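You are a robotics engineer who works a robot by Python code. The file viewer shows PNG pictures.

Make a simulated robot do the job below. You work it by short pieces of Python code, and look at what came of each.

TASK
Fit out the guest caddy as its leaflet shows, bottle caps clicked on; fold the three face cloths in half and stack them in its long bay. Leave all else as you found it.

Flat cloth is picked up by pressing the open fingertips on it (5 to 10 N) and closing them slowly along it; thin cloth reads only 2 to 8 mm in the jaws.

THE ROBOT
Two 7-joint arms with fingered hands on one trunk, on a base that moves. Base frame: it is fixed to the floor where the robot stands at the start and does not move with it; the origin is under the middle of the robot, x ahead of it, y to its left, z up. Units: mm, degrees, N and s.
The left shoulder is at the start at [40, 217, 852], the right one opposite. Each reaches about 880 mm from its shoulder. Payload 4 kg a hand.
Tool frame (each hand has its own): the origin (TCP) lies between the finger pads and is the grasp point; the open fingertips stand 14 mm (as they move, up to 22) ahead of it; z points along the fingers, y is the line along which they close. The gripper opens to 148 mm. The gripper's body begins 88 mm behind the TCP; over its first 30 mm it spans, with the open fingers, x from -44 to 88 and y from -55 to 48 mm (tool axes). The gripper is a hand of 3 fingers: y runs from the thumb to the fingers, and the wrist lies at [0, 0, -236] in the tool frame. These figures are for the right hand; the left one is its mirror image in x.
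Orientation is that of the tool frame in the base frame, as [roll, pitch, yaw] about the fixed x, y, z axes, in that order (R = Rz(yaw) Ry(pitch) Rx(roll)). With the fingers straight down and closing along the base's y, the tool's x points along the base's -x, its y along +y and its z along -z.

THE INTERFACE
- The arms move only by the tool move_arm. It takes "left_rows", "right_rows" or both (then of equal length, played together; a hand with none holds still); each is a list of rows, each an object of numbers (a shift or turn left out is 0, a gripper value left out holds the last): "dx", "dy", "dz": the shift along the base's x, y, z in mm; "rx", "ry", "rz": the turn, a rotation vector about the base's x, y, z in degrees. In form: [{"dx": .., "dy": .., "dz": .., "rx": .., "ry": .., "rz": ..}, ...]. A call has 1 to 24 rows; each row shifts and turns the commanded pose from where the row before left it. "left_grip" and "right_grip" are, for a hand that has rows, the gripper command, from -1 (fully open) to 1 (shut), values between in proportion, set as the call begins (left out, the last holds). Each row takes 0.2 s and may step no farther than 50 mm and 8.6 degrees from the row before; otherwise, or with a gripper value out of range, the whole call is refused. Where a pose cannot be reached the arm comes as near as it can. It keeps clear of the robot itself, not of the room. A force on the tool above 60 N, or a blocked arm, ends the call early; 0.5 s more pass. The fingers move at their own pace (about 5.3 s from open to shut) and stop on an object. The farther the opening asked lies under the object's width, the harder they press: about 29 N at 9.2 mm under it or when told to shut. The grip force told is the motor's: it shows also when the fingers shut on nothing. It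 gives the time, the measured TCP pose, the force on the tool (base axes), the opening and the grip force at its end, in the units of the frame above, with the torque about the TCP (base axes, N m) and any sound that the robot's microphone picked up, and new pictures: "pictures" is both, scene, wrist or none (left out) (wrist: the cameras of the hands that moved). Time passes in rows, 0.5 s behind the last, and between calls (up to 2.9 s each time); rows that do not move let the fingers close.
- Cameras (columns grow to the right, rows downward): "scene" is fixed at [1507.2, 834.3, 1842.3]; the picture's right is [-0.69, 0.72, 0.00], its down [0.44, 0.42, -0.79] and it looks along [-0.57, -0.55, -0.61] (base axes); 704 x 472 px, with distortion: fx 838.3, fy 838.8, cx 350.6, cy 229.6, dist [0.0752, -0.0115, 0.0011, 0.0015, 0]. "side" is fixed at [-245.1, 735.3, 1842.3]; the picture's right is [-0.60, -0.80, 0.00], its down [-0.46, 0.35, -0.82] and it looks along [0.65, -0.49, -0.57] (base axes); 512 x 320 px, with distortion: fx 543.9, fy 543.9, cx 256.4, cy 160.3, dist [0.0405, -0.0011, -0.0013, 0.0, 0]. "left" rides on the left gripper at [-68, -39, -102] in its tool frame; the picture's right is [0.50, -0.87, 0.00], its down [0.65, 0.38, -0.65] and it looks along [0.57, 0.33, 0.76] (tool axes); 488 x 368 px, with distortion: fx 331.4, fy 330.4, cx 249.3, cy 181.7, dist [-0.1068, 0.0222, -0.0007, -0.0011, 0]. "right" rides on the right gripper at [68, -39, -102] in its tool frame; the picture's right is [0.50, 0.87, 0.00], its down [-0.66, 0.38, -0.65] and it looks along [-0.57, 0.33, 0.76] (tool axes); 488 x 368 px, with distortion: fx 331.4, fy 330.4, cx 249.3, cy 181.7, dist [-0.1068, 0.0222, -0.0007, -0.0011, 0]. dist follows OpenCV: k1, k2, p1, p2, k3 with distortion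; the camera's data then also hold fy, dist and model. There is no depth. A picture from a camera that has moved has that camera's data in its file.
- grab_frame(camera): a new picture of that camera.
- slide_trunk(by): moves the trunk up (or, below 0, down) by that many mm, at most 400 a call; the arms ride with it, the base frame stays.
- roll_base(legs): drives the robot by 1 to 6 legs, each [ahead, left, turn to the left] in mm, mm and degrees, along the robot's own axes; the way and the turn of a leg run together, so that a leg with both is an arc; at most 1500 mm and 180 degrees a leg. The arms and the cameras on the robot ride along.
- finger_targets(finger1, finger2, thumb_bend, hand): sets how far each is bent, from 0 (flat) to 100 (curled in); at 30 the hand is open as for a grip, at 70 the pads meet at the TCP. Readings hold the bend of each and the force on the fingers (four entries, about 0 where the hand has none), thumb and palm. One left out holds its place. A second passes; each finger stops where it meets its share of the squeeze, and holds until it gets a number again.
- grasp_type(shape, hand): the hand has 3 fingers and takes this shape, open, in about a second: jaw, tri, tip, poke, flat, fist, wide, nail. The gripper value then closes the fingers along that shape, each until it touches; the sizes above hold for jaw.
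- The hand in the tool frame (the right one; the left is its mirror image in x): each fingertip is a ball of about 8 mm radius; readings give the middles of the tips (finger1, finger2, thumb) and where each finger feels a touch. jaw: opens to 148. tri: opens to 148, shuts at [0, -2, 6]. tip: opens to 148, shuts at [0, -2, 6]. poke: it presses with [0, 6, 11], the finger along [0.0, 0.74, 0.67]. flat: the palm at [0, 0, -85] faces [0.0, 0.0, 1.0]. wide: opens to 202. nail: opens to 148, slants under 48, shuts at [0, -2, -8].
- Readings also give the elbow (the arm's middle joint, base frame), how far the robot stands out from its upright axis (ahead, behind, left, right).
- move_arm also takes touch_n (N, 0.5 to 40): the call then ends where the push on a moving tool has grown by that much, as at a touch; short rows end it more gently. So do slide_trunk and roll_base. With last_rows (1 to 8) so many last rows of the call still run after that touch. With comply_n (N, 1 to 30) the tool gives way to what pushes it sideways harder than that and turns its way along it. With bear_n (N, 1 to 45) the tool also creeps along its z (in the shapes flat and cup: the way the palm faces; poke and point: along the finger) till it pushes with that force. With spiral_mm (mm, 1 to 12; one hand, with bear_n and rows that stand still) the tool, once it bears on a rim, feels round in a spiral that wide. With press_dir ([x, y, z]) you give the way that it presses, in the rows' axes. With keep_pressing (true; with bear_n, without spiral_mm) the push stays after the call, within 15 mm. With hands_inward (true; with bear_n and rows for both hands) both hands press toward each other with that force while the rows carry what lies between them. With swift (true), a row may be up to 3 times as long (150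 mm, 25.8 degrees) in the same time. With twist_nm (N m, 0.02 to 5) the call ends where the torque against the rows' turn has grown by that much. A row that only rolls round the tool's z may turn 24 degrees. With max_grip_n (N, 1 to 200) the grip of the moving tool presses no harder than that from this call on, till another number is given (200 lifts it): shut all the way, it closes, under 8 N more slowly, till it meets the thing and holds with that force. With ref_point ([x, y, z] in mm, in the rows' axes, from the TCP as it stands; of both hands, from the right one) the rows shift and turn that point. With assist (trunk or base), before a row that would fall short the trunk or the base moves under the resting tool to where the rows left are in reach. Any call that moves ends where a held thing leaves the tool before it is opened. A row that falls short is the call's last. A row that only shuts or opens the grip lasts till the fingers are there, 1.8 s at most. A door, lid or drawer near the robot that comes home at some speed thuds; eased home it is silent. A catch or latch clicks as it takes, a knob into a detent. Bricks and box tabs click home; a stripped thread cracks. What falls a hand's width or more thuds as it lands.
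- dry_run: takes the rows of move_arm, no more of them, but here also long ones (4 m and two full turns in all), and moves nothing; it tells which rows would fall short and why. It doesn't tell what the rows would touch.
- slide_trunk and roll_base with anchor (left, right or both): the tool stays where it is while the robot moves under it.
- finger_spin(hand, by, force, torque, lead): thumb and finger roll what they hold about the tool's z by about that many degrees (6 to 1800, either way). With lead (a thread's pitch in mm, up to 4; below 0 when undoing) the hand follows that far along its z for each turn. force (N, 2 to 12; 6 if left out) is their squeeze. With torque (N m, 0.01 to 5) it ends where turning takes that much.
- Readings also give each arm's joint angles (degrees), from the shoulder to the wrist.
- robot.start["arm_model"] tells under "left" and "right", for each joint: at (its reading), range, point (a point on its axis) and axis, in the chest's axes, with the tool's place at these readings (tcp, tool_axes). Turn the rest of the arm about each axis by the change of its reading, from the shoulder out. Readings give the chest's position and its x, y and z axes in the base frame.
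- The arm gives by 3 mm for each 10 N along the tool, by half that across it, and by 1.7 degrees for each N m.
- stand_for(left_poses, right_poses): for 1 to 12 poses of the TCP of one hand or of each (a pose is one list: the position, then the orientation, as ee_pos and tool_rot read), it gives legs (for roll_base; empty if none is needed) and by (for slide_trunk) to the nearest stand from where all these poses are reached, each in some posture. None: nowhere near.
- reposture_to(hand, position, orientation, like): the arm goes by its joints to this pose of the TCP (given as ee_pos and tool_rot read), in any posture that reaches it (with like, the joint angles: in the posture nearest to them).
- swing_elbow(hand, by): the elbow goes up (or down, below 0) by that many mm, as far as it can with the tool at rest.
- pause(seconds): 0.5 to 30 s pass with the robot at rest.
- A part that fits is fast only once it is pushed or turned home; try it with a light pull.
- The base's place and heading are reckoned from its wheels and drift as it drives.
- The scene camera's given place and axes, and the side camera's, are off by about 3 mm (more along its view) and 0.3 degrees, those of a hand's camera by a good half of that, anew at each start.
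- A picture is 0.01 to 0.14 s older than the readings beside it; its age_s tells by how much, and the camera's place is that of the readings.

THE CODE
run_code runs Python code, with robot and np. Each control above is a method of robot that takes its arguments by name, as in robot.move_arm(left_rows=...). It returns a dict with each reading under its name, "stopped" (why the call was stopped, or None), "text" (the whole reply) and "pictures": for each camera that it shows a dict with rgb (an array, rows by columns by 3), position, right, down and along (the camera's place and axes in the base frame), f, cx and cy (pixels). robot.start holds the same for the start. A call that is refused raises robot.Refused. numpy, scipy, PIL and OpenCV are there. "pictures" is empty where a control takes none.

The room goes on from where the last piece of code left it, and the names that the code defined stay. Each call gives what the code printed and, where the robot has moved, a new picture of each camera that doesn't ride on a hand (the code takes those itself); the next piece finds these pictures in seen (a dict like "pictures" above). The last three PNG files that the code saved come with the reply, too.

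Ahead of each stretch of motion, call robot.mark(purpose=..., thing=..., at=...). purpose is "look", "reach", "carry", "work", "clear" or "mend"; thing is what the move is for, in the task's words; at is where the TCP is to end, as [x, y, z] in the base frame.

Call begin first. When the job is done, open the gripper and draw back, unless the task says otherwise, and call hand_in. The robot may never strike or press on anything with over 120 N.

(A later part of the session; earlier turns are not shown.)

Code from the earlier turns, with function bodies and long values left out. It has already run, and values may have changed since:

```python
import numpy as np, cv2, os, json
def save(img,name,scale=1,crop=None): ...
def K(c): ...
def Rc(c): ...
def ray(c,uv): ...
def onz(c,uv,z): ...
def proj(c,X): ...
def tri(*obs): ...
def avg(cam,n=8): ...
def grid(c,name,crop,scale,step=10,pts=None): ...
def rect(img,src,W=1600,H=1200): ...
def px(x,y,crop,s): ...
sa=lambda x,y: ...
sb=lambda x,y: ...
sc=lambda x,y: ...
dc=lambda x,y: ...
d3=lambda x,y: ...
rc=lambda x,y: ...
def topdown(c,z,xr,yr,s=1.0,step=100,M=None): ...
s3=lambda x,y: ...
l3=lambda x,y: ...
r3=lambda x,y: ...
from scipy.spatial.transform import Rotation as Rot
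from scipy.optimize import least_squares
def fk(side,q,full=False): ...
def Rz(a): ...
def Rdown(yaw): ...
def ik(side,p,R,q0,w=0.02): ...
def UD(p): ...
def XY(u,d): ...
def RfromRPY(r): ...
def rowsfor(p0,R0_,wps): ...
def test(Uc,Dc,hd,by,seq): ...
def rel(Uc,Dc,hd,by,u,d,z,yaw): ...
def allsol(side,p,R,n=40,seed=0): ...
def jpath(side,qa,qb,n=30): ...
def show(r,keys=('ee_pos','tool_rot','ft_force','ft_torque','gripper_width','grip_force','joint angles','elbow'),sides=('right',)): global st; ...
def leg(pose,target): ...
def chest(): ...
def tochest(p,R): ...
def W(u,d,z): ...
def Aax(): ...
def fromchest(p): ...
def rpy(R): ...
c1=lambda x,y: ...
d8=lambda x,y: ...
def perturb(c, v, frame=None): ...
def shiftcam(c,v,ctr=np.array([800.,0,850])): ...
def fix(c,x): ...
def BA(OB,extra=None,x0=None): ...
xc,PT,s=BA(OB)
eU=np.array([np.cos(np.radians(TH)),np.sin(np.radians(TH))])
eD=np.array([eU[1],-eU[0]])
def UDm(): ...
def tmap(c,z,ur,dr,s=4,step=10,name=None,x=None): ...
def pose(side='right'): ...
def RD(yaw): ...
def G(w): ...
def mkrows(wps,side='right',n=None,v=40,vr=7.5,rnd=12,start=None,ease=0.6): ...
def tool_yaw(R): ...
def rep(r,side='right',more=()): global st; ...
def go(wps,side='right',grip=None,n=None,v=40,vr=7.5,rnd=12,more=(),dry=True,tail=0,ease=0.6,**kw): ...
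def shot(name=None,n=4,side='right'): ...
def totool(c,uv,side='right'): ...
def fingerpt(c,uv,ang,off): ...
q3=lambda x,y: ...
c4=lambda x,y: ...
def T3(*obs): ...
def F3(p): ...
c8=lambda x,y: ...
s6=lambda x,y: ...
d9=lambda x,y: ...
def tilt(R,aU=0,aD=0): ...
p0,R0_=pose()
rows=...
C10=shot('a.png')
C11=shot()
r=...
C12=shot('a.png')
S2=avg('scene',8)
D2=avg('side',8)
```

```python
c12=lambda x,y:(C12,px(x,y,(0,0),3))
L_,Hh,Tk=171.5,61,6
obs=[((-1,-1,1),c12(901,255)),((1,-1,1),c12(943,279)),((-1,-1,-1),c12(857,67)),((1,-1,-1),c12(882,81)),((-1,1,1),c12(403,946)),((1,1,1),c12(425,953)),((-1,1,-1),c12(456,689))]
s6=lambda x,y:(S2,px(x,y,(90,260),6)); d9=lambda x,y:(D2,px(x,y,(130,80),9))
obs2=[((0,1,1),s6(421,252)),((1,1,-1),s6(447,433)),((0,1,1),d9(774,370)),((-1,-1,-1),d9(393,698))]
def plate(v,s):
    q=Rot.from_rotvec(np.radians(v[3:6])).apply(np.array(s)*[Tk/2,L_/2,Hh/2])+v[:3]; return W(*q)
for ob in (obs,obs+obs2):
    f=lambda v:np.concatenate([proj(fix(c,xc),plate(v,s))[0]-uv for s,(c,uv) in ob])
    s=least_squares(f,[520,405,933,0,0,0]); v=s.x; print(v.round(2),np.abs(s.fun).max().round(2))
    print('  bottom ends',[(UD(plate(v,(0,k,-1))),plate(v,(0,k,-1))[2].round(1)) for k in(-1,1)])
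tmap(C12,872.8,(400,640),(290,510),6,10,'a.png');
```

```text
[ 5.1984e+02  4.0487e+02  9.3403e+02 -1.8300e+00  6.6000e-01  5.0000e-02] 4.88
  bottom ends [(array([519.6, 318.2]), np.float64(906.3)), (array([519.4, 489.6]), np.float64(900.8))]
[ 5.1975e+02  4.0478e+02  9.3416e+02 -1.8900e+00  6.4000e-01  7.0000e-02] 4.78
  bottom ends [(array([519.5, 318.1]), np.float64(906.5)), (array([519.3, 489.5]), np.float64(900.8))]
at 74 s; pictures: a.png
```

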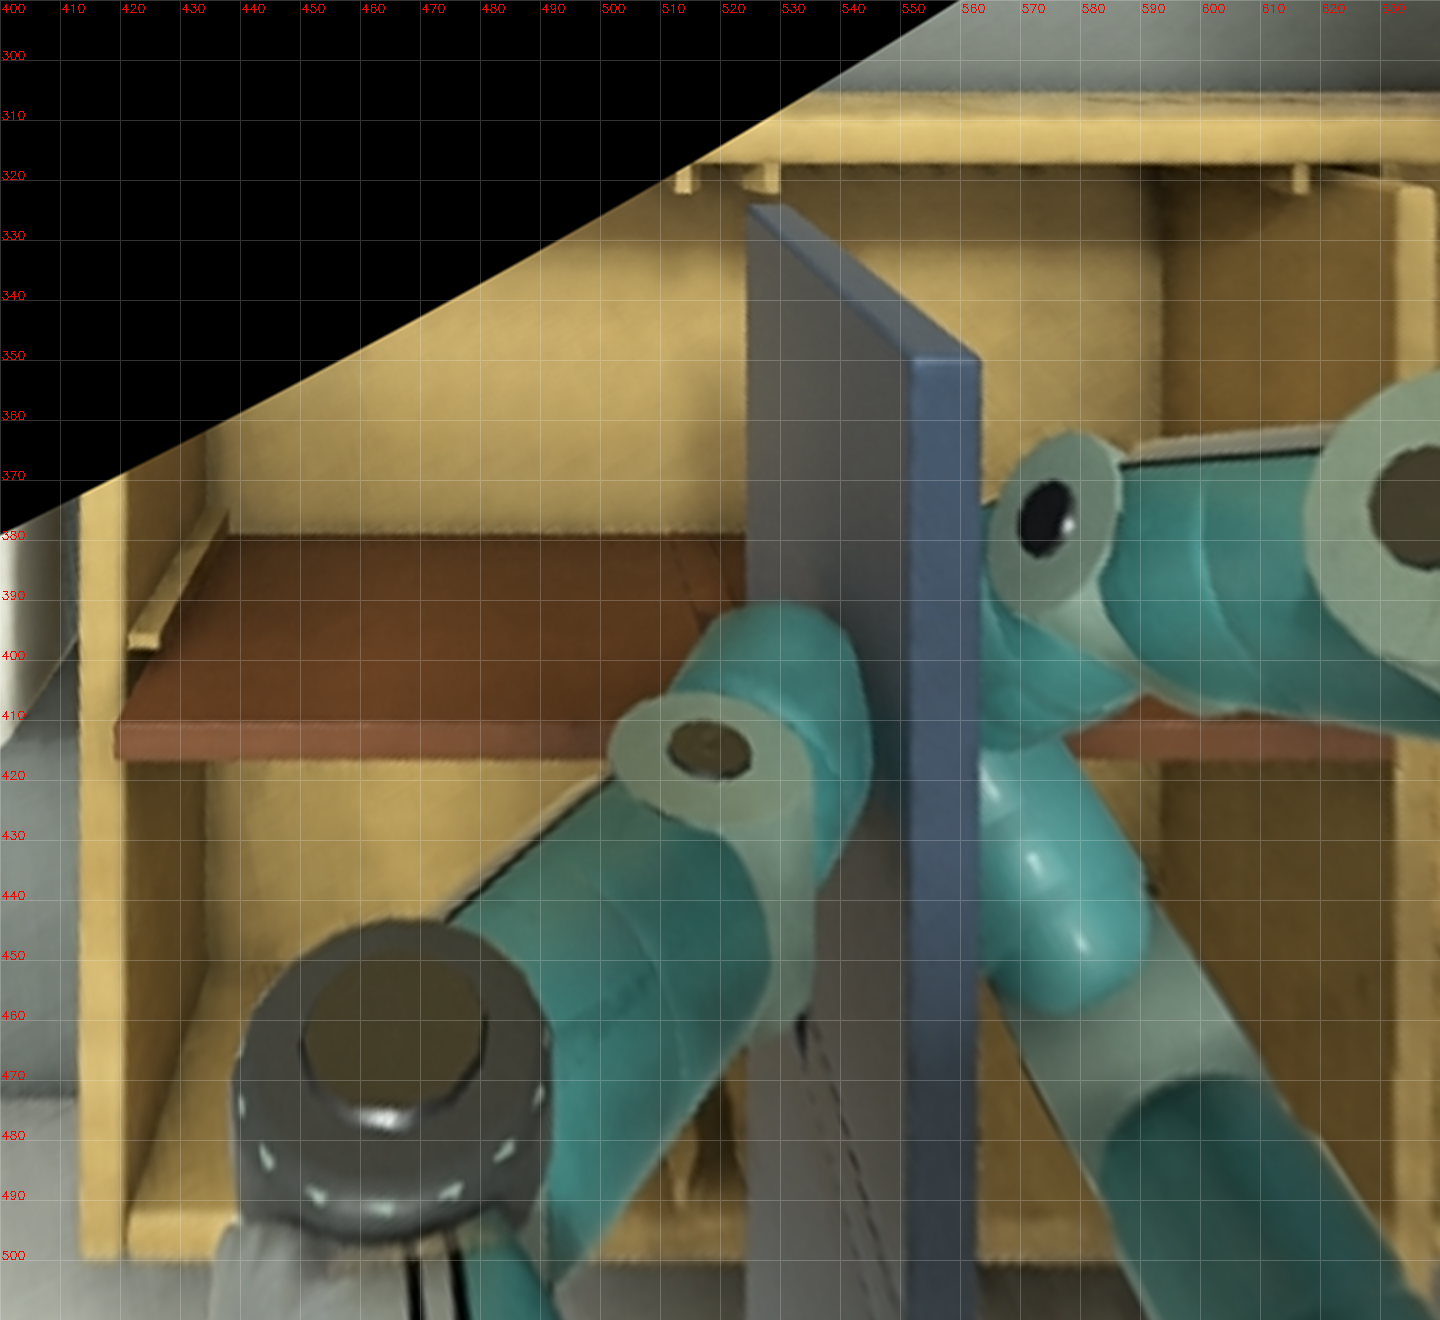

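```python
grid(C11,'a.png',(0,0,488,368),3)
print(s.fun.reshape(-1,2).round(1))
def plate2(v,s):
    q=Rot.from_rotvec(np.radians(v[3:6])).apply(np.array(s)*[v[8]/2,v[6]/2,v[7]/2])+v[:3]; return W(*q)
ob=obs+obs2
f=lambda v:np.concatenate([proj(fix(c,xc),plate2(v,s))[0]-uv for s,(c,uv) in ob]+[[(v[6]-171.5)*1]])
s=least_squares(f,[520,405,933,0,0,0,171.5,61,6]); v=s.x; print(v.round(2).tolist(),s.fun.round(1))
for k in(-1,1): print(UD(plate2(v,(0,k,-1))),plate2(v,(0,k,-1))[2].round(1))
grid(C12,'b.png',(120,200,220,330),9)
```

```text
[[-0.8 -0.5]
 [ 1.8  1.1]
 [-2.  -2. ]
 [ 1.1  0.6]
 [-1.8 -2.1]
 [ 0.3 -2. ]
 [ 0.9  4.8]
 [-1.2  0.1]
 [-0.6 -0.2]
 [ 0.4 -0.1]
 [ 0.2  0.1]]
[520.09, 404.91, 932.3, -1.16, 0.13, 0.34, 170.41, 64.76, 5.04] [ 0.8  0.3  0.6  0.3 -1.4 -1.1 -0.4  0.1 -1.7 -0.8 -1.  -1.   2.6  2.3
 -0.9 -0.4 -0.3  0.9  0.2 -0.3  0.3  1.1 -1.1]
[520.5 319.1] 901.6
[519.5 489.4] 898.2
at 74 s; pictures: a.png, b.png
```

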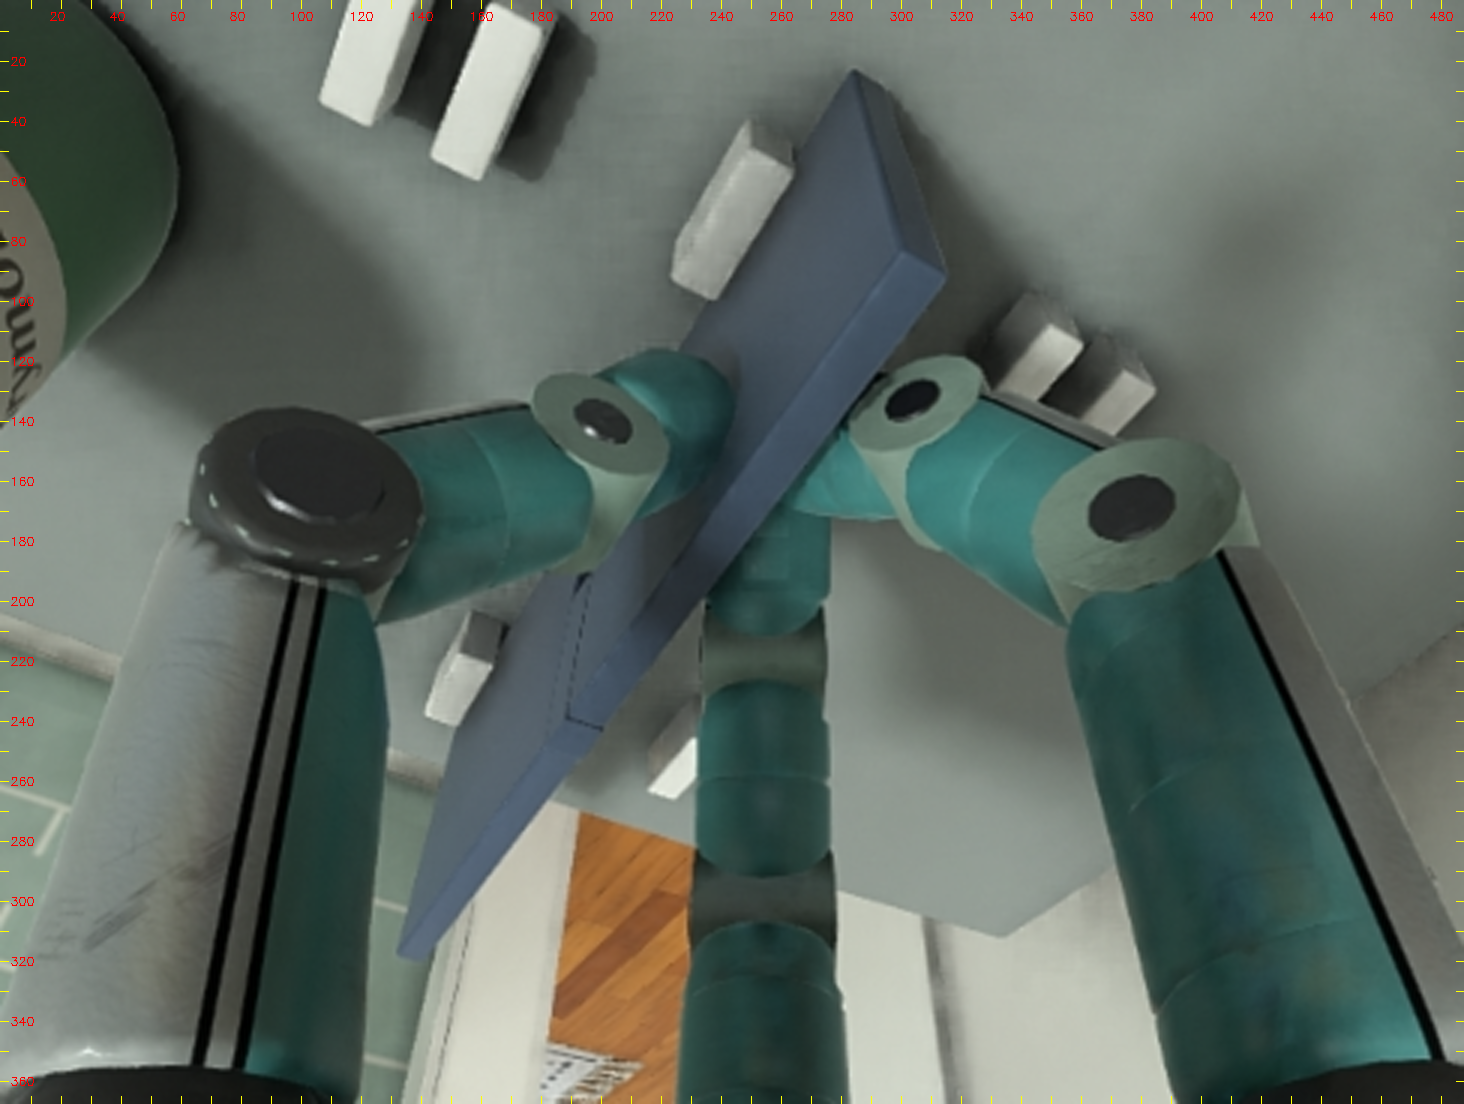

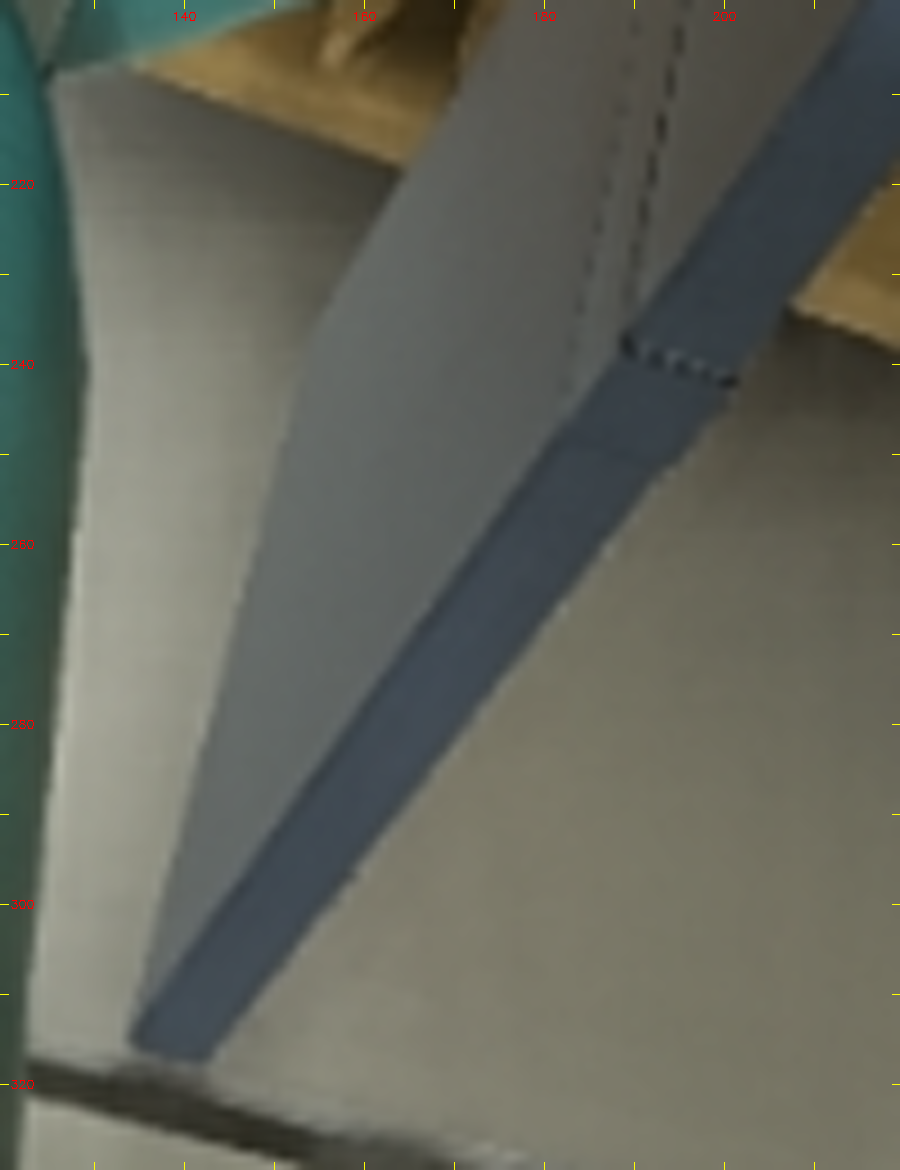

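```python
obs[6]=((-1,1,-1),(C12,px(312,345,(120,200),9)))
obs[4]=((-1,1,1),(C12,px(130,1042,(120,200),9))); obs[5]=((1,1,1),(C12,px(206,1064,(120,200),9)))
for ob in (obs,obs+obs2):
    f=lambda v:np.concatenate([proj(fix(c,xc),plate2(v,s))[0]-uv for s,(c,uv) in ob]+[[(v[6]-171.5)*2,(v[7]-61)*1,(v[8]-5.8)*2]])
    s=least_squares(f,[520,405,933,0,0,0,171.5,61,6]); v=s.x; print(v.round(2).tolist(),s.fun.round(1))
    for k in(-1,1): print(UD(plate2(v,(0,k,-1))),plate2(v,(0,k,-1))[2].round(1))
```

```text
[520.28, 404.68, 935.58, -1.64, 0.17, -0.45, 171.57, 60.45, 5.11] [-0.1 -0.2  0.3  0.  -0.9 -0.6  0.7  0.9  0.1  0.4 -0.2  0.   0.3 -0.6
  0.1 -0.6 -1.4]
[519.5 318.1] 907.8
[520.9 489.6] 902.9
[520.14, 404.41, 935.77, -1.69, 0.14, -0.41, 171.26, 60.45, 5.09] [-0.1 -0.2  0.3  0.  -0.8 -0.8  0.7  0.7 -0.1  0.2 -0.4 -0.2  0.3 -0.9
 -1.5 -0.2 -1.1 -0.8  0.  -0.6  0.1 -0.3 -0.5 -0.6 -1.4]
[519.4 317.9] 908.1
[520.7 489.1] 903.0
at 74 s; pictures: none, as the robot has not moved
```

```python
robot.mark(purpose='work',thing='blue divider',at=F3(W(525.4,358.6,875)))
p0,R0_=pose()
rows=rowsfor(p0,R0_,[(W(524.8,358.8,951),tilt(RD(269.7),0.1,1.1)),(W(525.3,358.6,946),tilt(RD(269.45),0.1,1.8))])+[dict(dz=-5.)]*13+[dict(dz=-2.5)]*4
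r=rep(robot.move_arm(right_rows=rows,touch_n=6),more=('fingertips',))
C13=shot('a.png')
S2=avg('scene',6);S2['id']='S';D2=avg('side',6);D2['id']='D'
grid(S2,'b.png',(90,280,330,472),6)
grid(D2,'c.png',(130,100,290,210),9)
```

```text
t 76.8 stopped: stopped in row 11 (right hand): the force on the tool changed by as much as was asked; the commanded pose now lies on the row's line, as far along as the tool got
  right UDz [525.5 356.8] 912.4 yaw -90.6 zaxis(U,D) [0.2 1.7] F [-0.2, 4.1, 0.7] T [-0.04, 0.06, -0.02] w 8.0 gf 29.4 q [80.6, -0.4, 73.4, 104.4, -32.2, -136.1, -70.0]
     fingertips [[4.6, 2.2, 4.8], [-4.7, 3.9, 4.3], [-0.7, -12.1, 4.7]]
   right_touch : [None, None, [0.6, -7.9, 5.0]]
   right joints allow a turn about the tool's z of : [260.0, -120.0]
   stopped in row 11 (right hand) : the force on the tool changed by as much as was asked; the commanded pose now lies on the row's line, as far along as the tool got
at 77 s; pictures: scene, side, a.png, b.png, c.png
```

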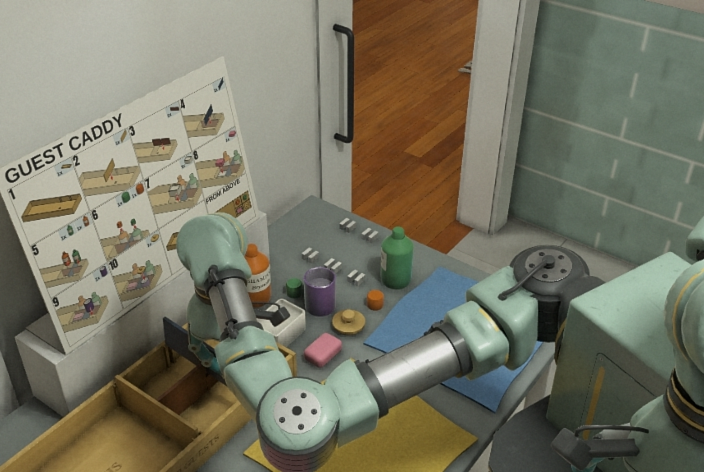

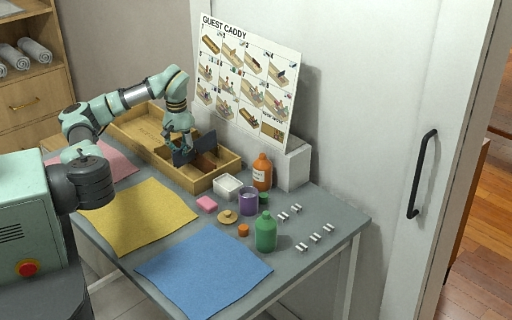

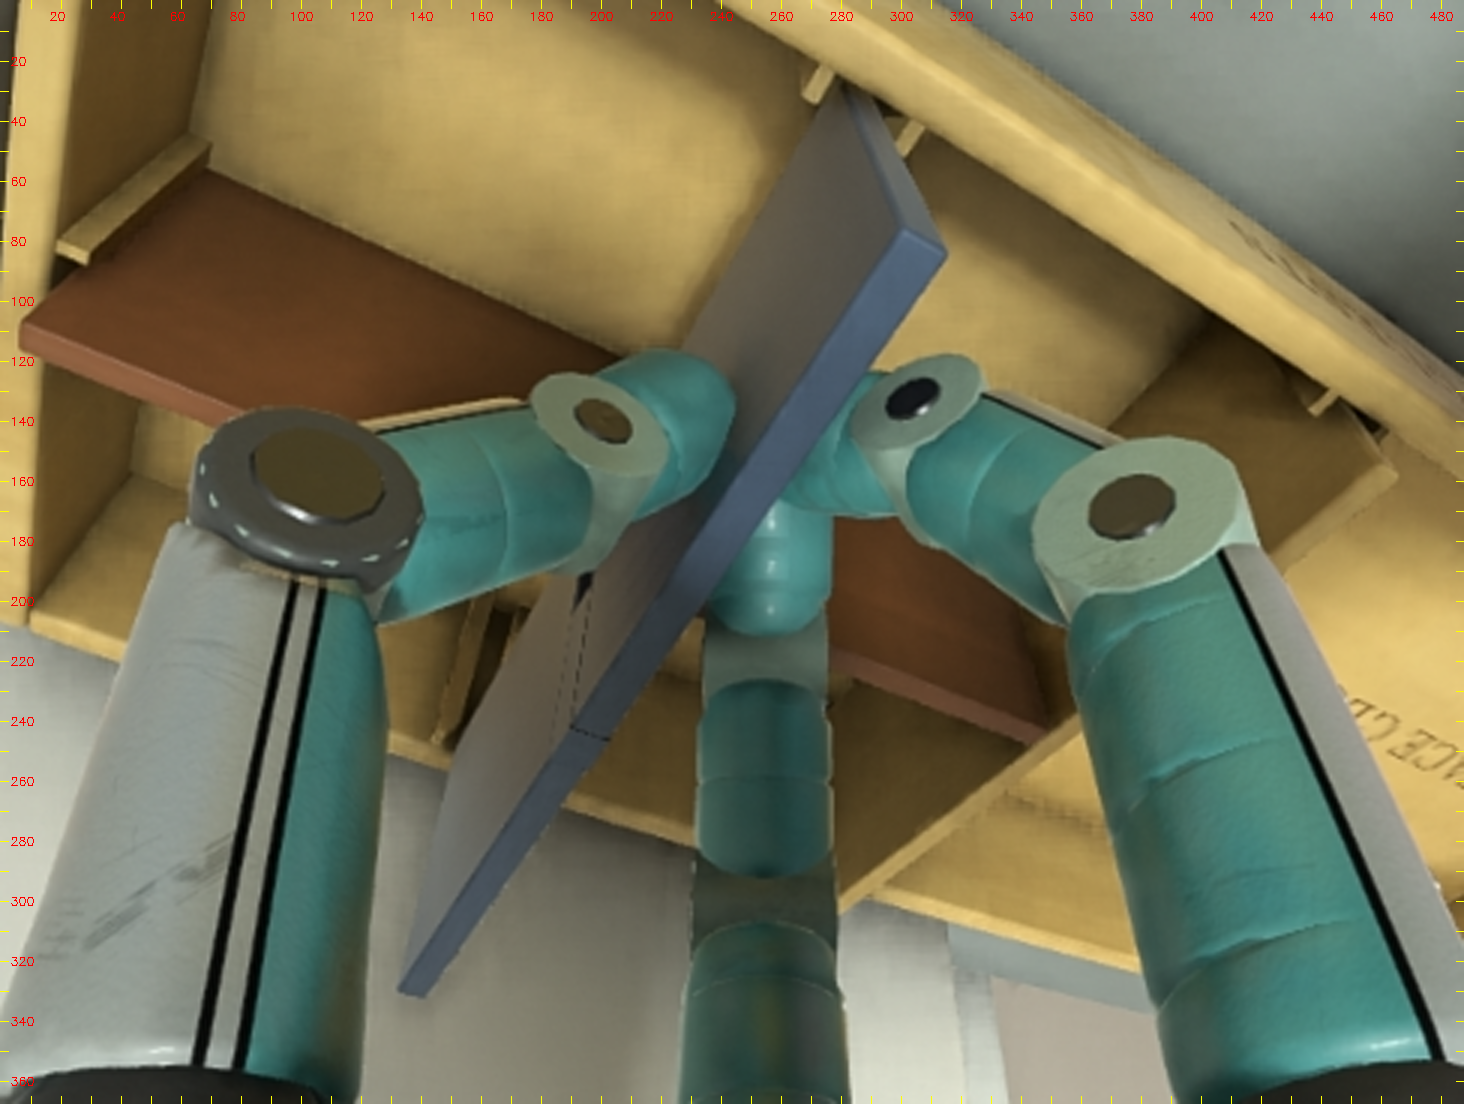

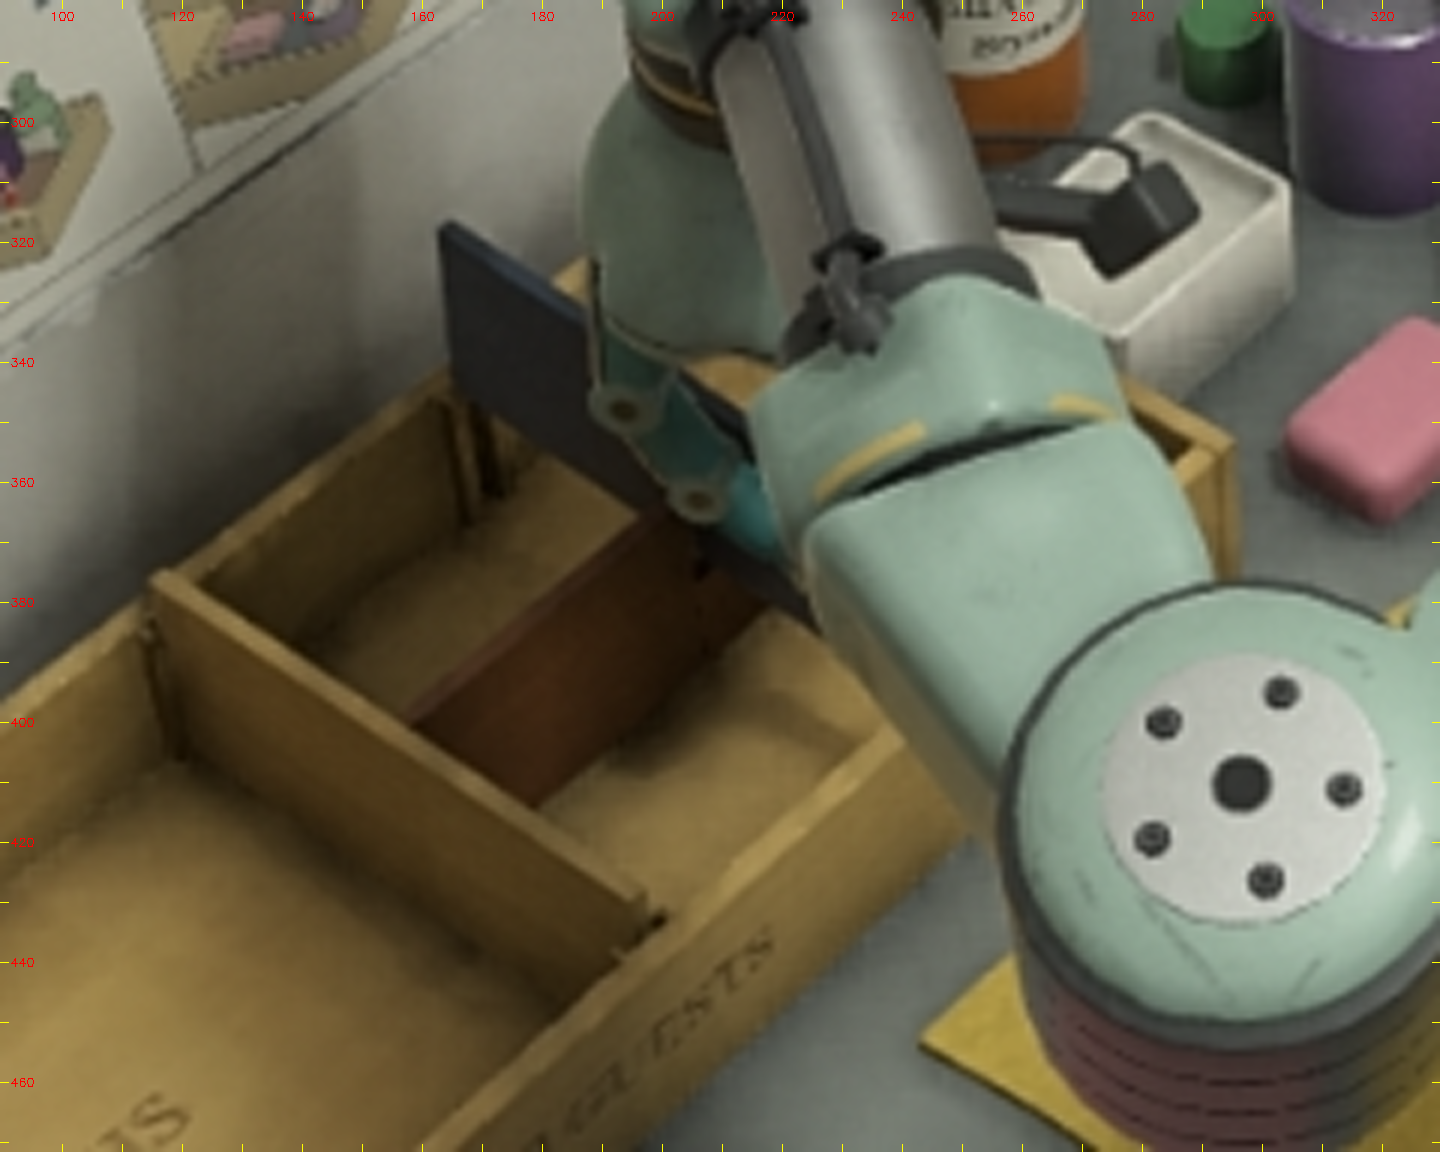

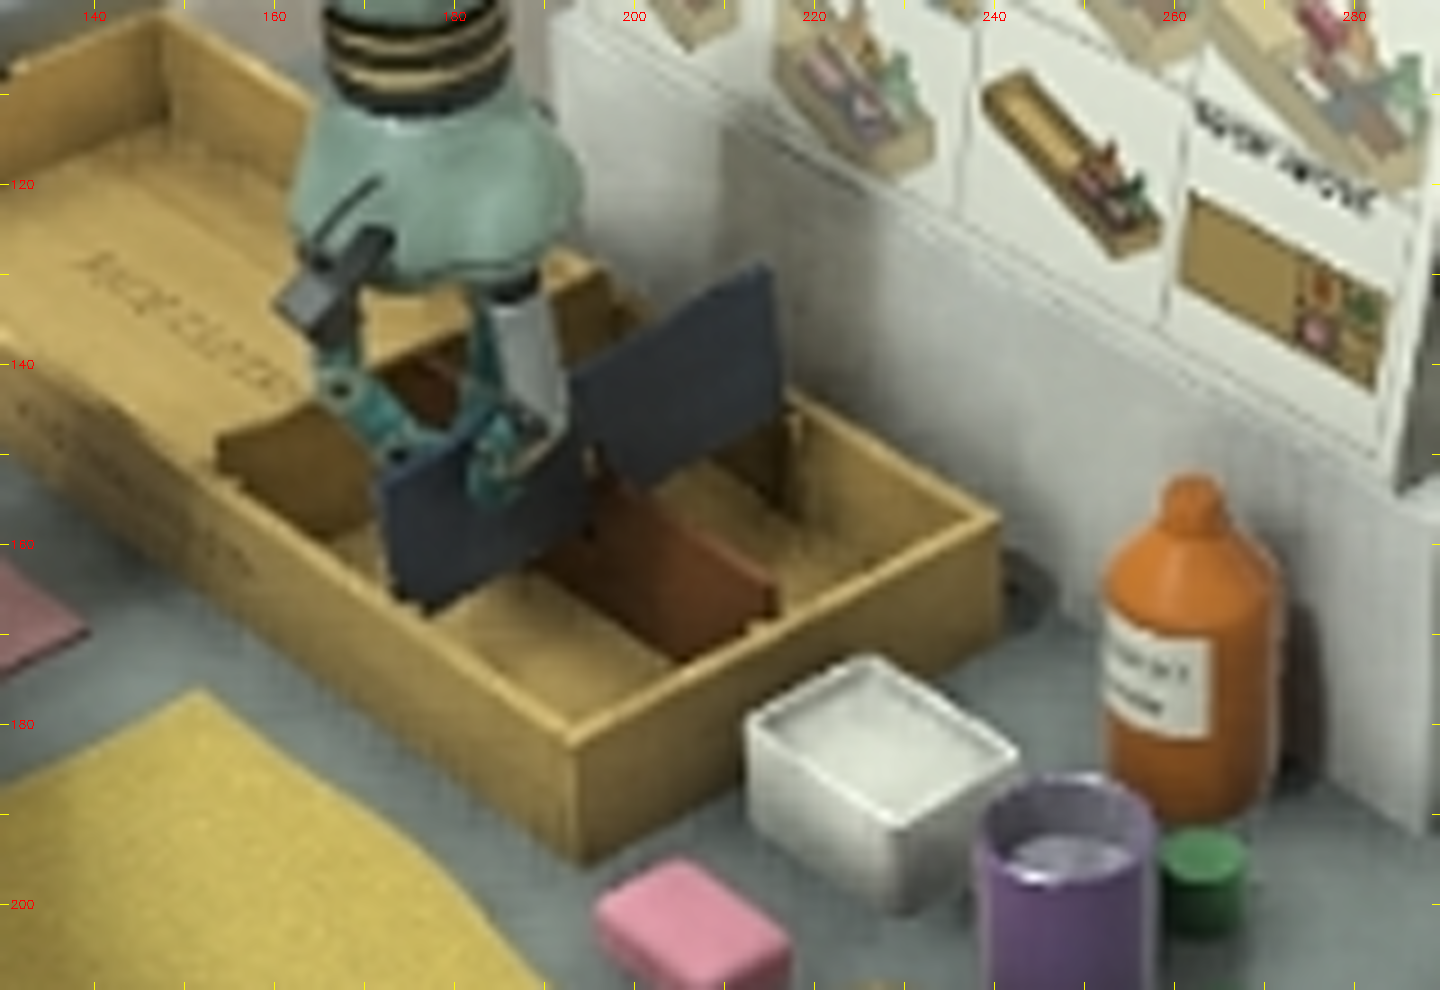

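```python
c13=lambda x,y:(C13,px(x,y,(0,0),3)); s6=lambda x,y:(S2,px(x,y,(90,280),6)); d9=lambda x,y:(D2,px(x,y,(130,100),9))
obs=[((-1,-1,1),c13(904,226)),((1,-1,1),c13(947,252)),((-1,1,1),c13(398,990)),((1,1,1),c13(422,998)),((-1,1,-1),c13(455,745))]
obs2=[((0,1,1),s6(445,224)),((1,1,-1),s6(455,390)),((0,1,1),d9(767,264)),((0,-1,1),d9(380,483))]
for ob in (obs,obs+obs2):
    f=lambda v:np.concatenate([proj(fix(c,xc),plate2(v,s))[0]-uv for s,(c,uv) in ob]+[[(v[6]-171.5)*4,(v[7]-60.5)*4,(v[8]-5.2)*4]])
    s=least_squares(f,[520,405,900,0,0,0,171.5,61,6]); v=s.x; print(v.round(2).tolist(),s.fun.round(1))
    for k in(-1,1): print(UD(plate2(v,(0,k,-1))),plate2(v,(0,k,-1))[2].round(1))
tmap(C13,873.5,(400,640),(290,510),6,10,'a.png')
grid(C13,'b.png',(120,190,200,290),12)
grid(S2,'c.png',(140,305,220,385),14)
```

```text
[519.99, 401.38, 899.92, 2.81, 0.72, -0.58, 171.5, 60.51, 5.13] [-0.3  0.1  0.4 -0.1 -0.3  0.3  0.3 -0.5 -0.   0.2 -0.   0.1 -0.3]
[518.7 317.2] 865.5
[520.5 488.5] 873.9
[520.24, 401.76, 899.34, 3.06, 0.53, -0.46, 171.47, 60.53, 5.15] [-0.3  0.1  0.3 -0.2 -0.4  0.   0.2 -0.6  0.1  0.4 -0.9 -0.2  0.  -0.4
 -0.1 -0.3 -0.5 -1.  -0.1  0.1 -0.2]
[519.3 317.8] 864.5
[520.7 489. ] 873.7
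at 77 s; pictures: a.png, b.png, c.png
```

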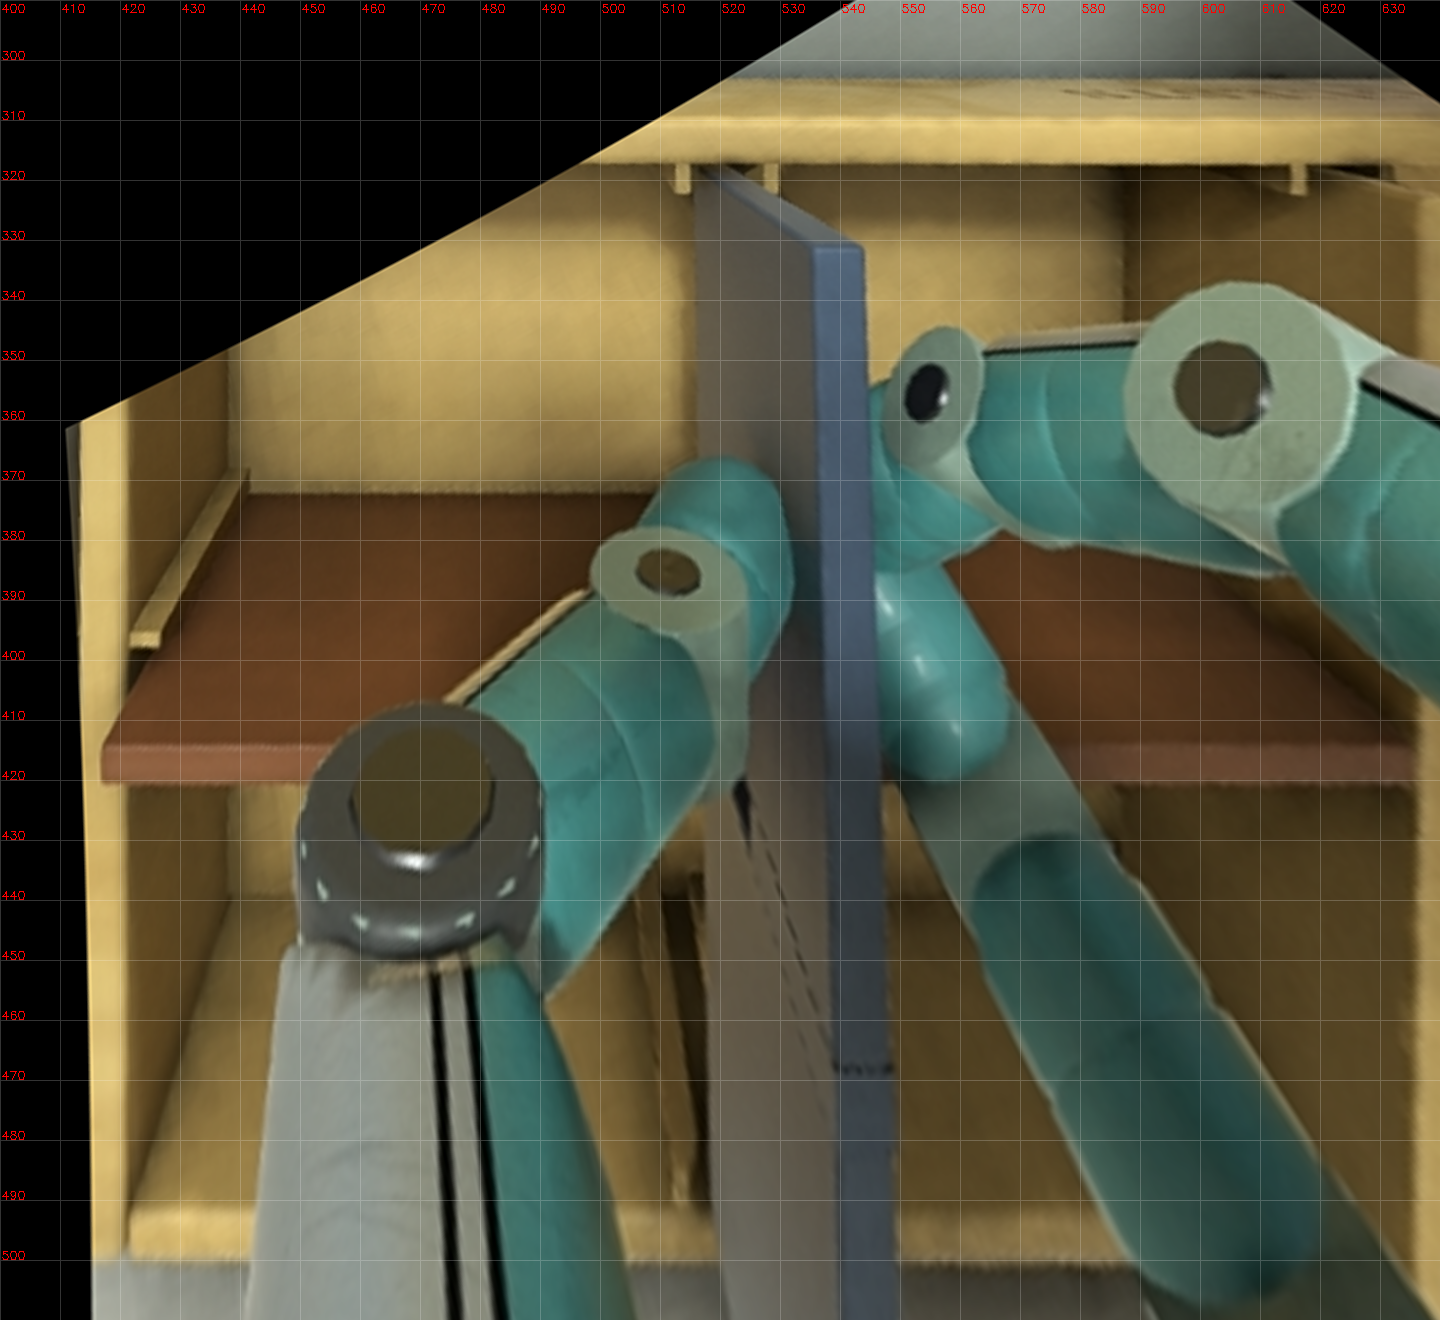

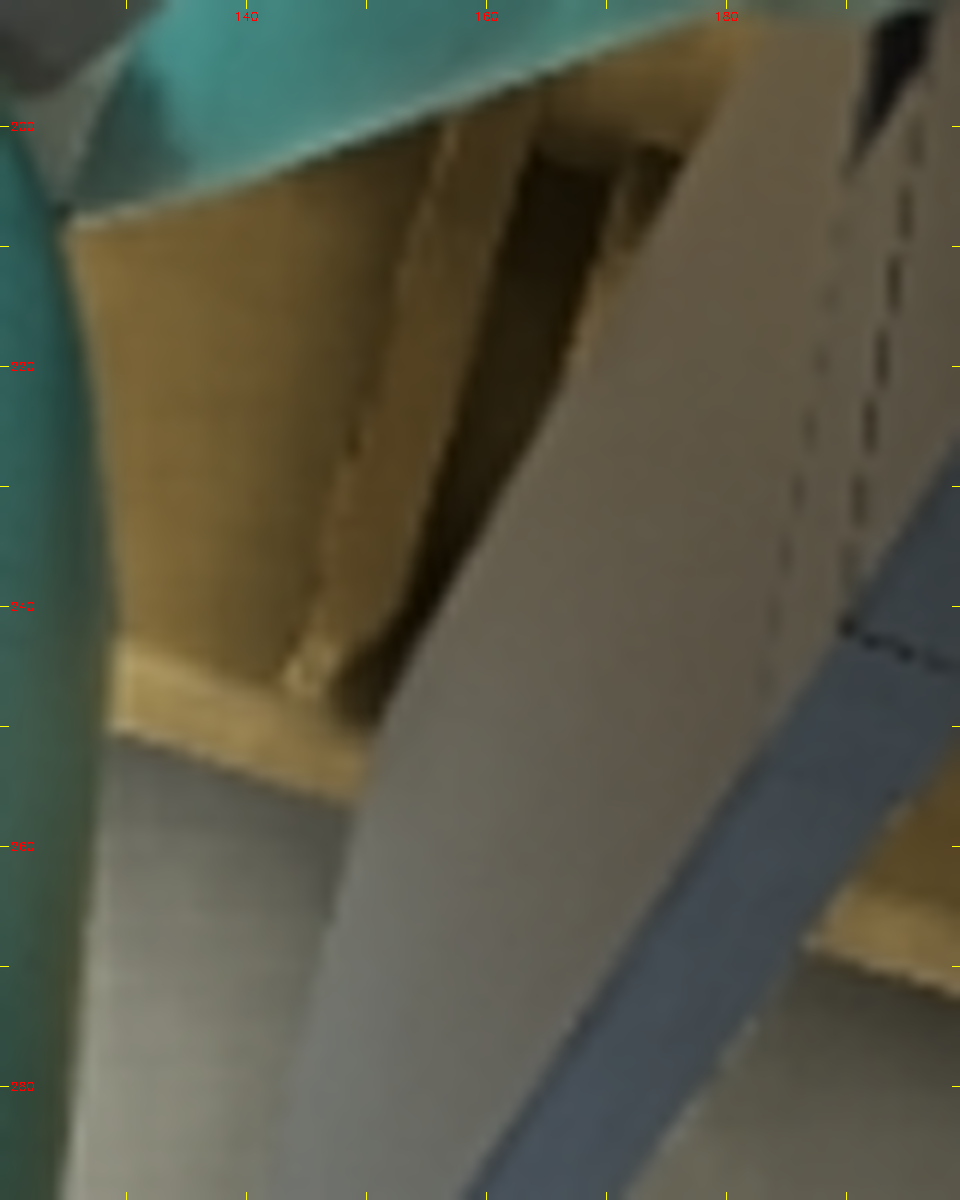

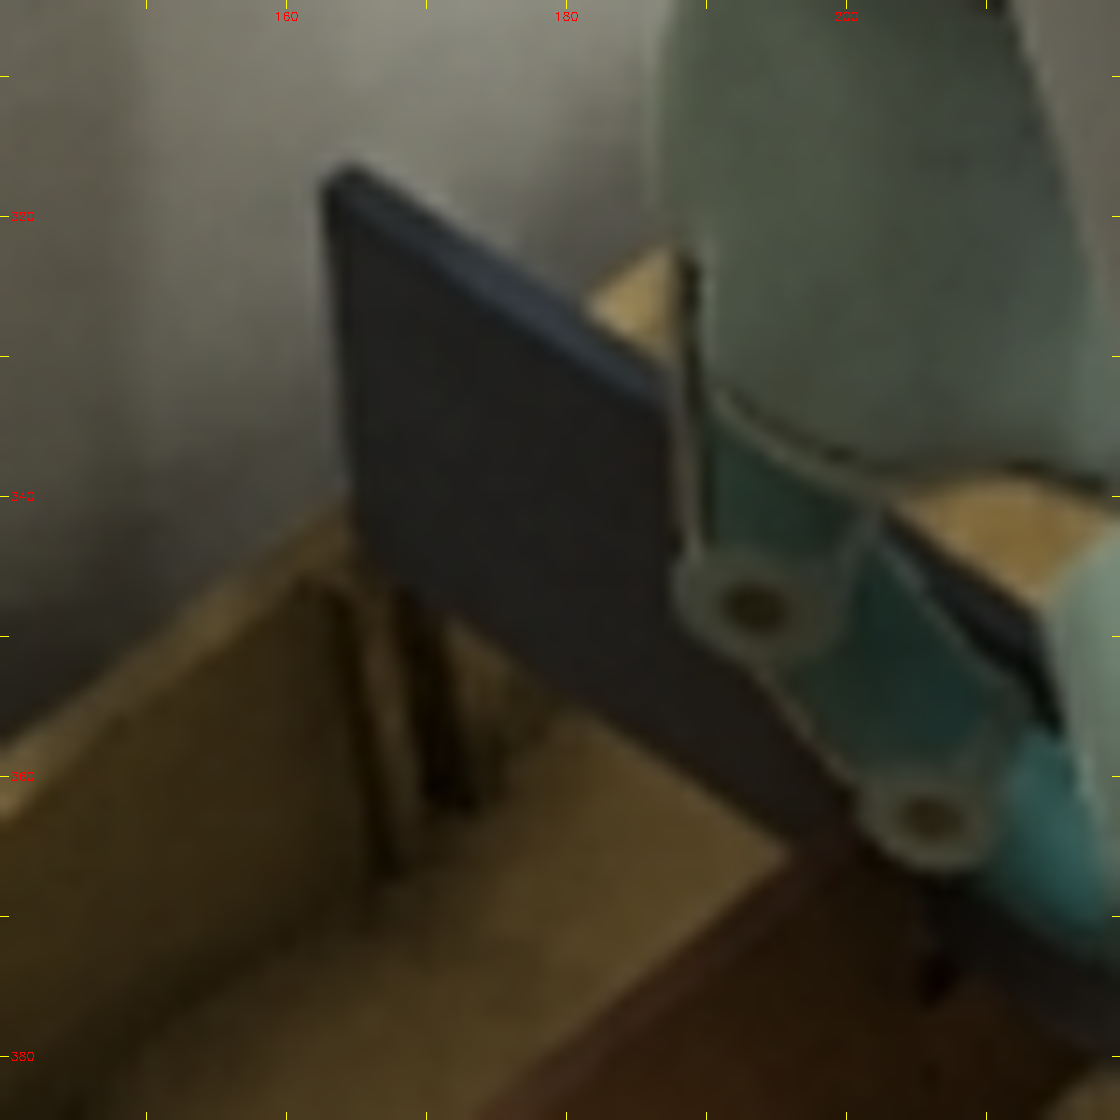

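```python
def row(dU=0,dD=0,dz=0,aU=0,aD=0,yaw=0):
    d=dU*eU+dD*eD; ax=np.cross([0,0,-1],np.r_[aU*eU+aD*eD,0])+[0,0,yaw]
    return dict(dx=float(d[0]),dy=float(d[1]),dz=float(dz),rx=float(ax[0]),ry=float(ax[1]),rz=float(ax[2]))
robot.mark(purpose='mend',thing='blue divider',at=F3(W(525.8,358,905)))
rows=[row(dU=.3,dD=-1.6,dz=1.0),row(dD=-1.3,dz=0.5)]+[row(dD=.7,dz=-0.8,aD=-1.0)]*3+[row(dz=-2)]*2
r=rep(robot.move_arm(right_rows=rows,touch_n=7),more=('fingertips',))
C14=shot('a.png')
D2=avg('side',6);D2['id']='D'
grid(D2,'c.png',(130,100,290,210),9)
```

```text
t 78.7 stopped: None
  right UDz [525.7 358.8] 908.2 yaw -90.6 zaxis(U,D) [ 0.2 -1.4] F [-0.1, 0.2, 0.8] T [-0.12, 0.0, 0.02] w 7.6 gf 28.8 q [81.7, 1.1, 75.4, 101.4, -33.1, -137.0, -68.7]
     fingertips [[6.0, 3.1, 4.2], [-5.8, 4.1, 4.0], [-0.7, -12.1, 4.7]]
   right_touch : [None, None, [0.4, -7.8, 5.0]]
   right joints allow a turn about the tool's z of : [260.0, -120.0]
at 79 s; pictures: scene, side, a.png, c.png
```

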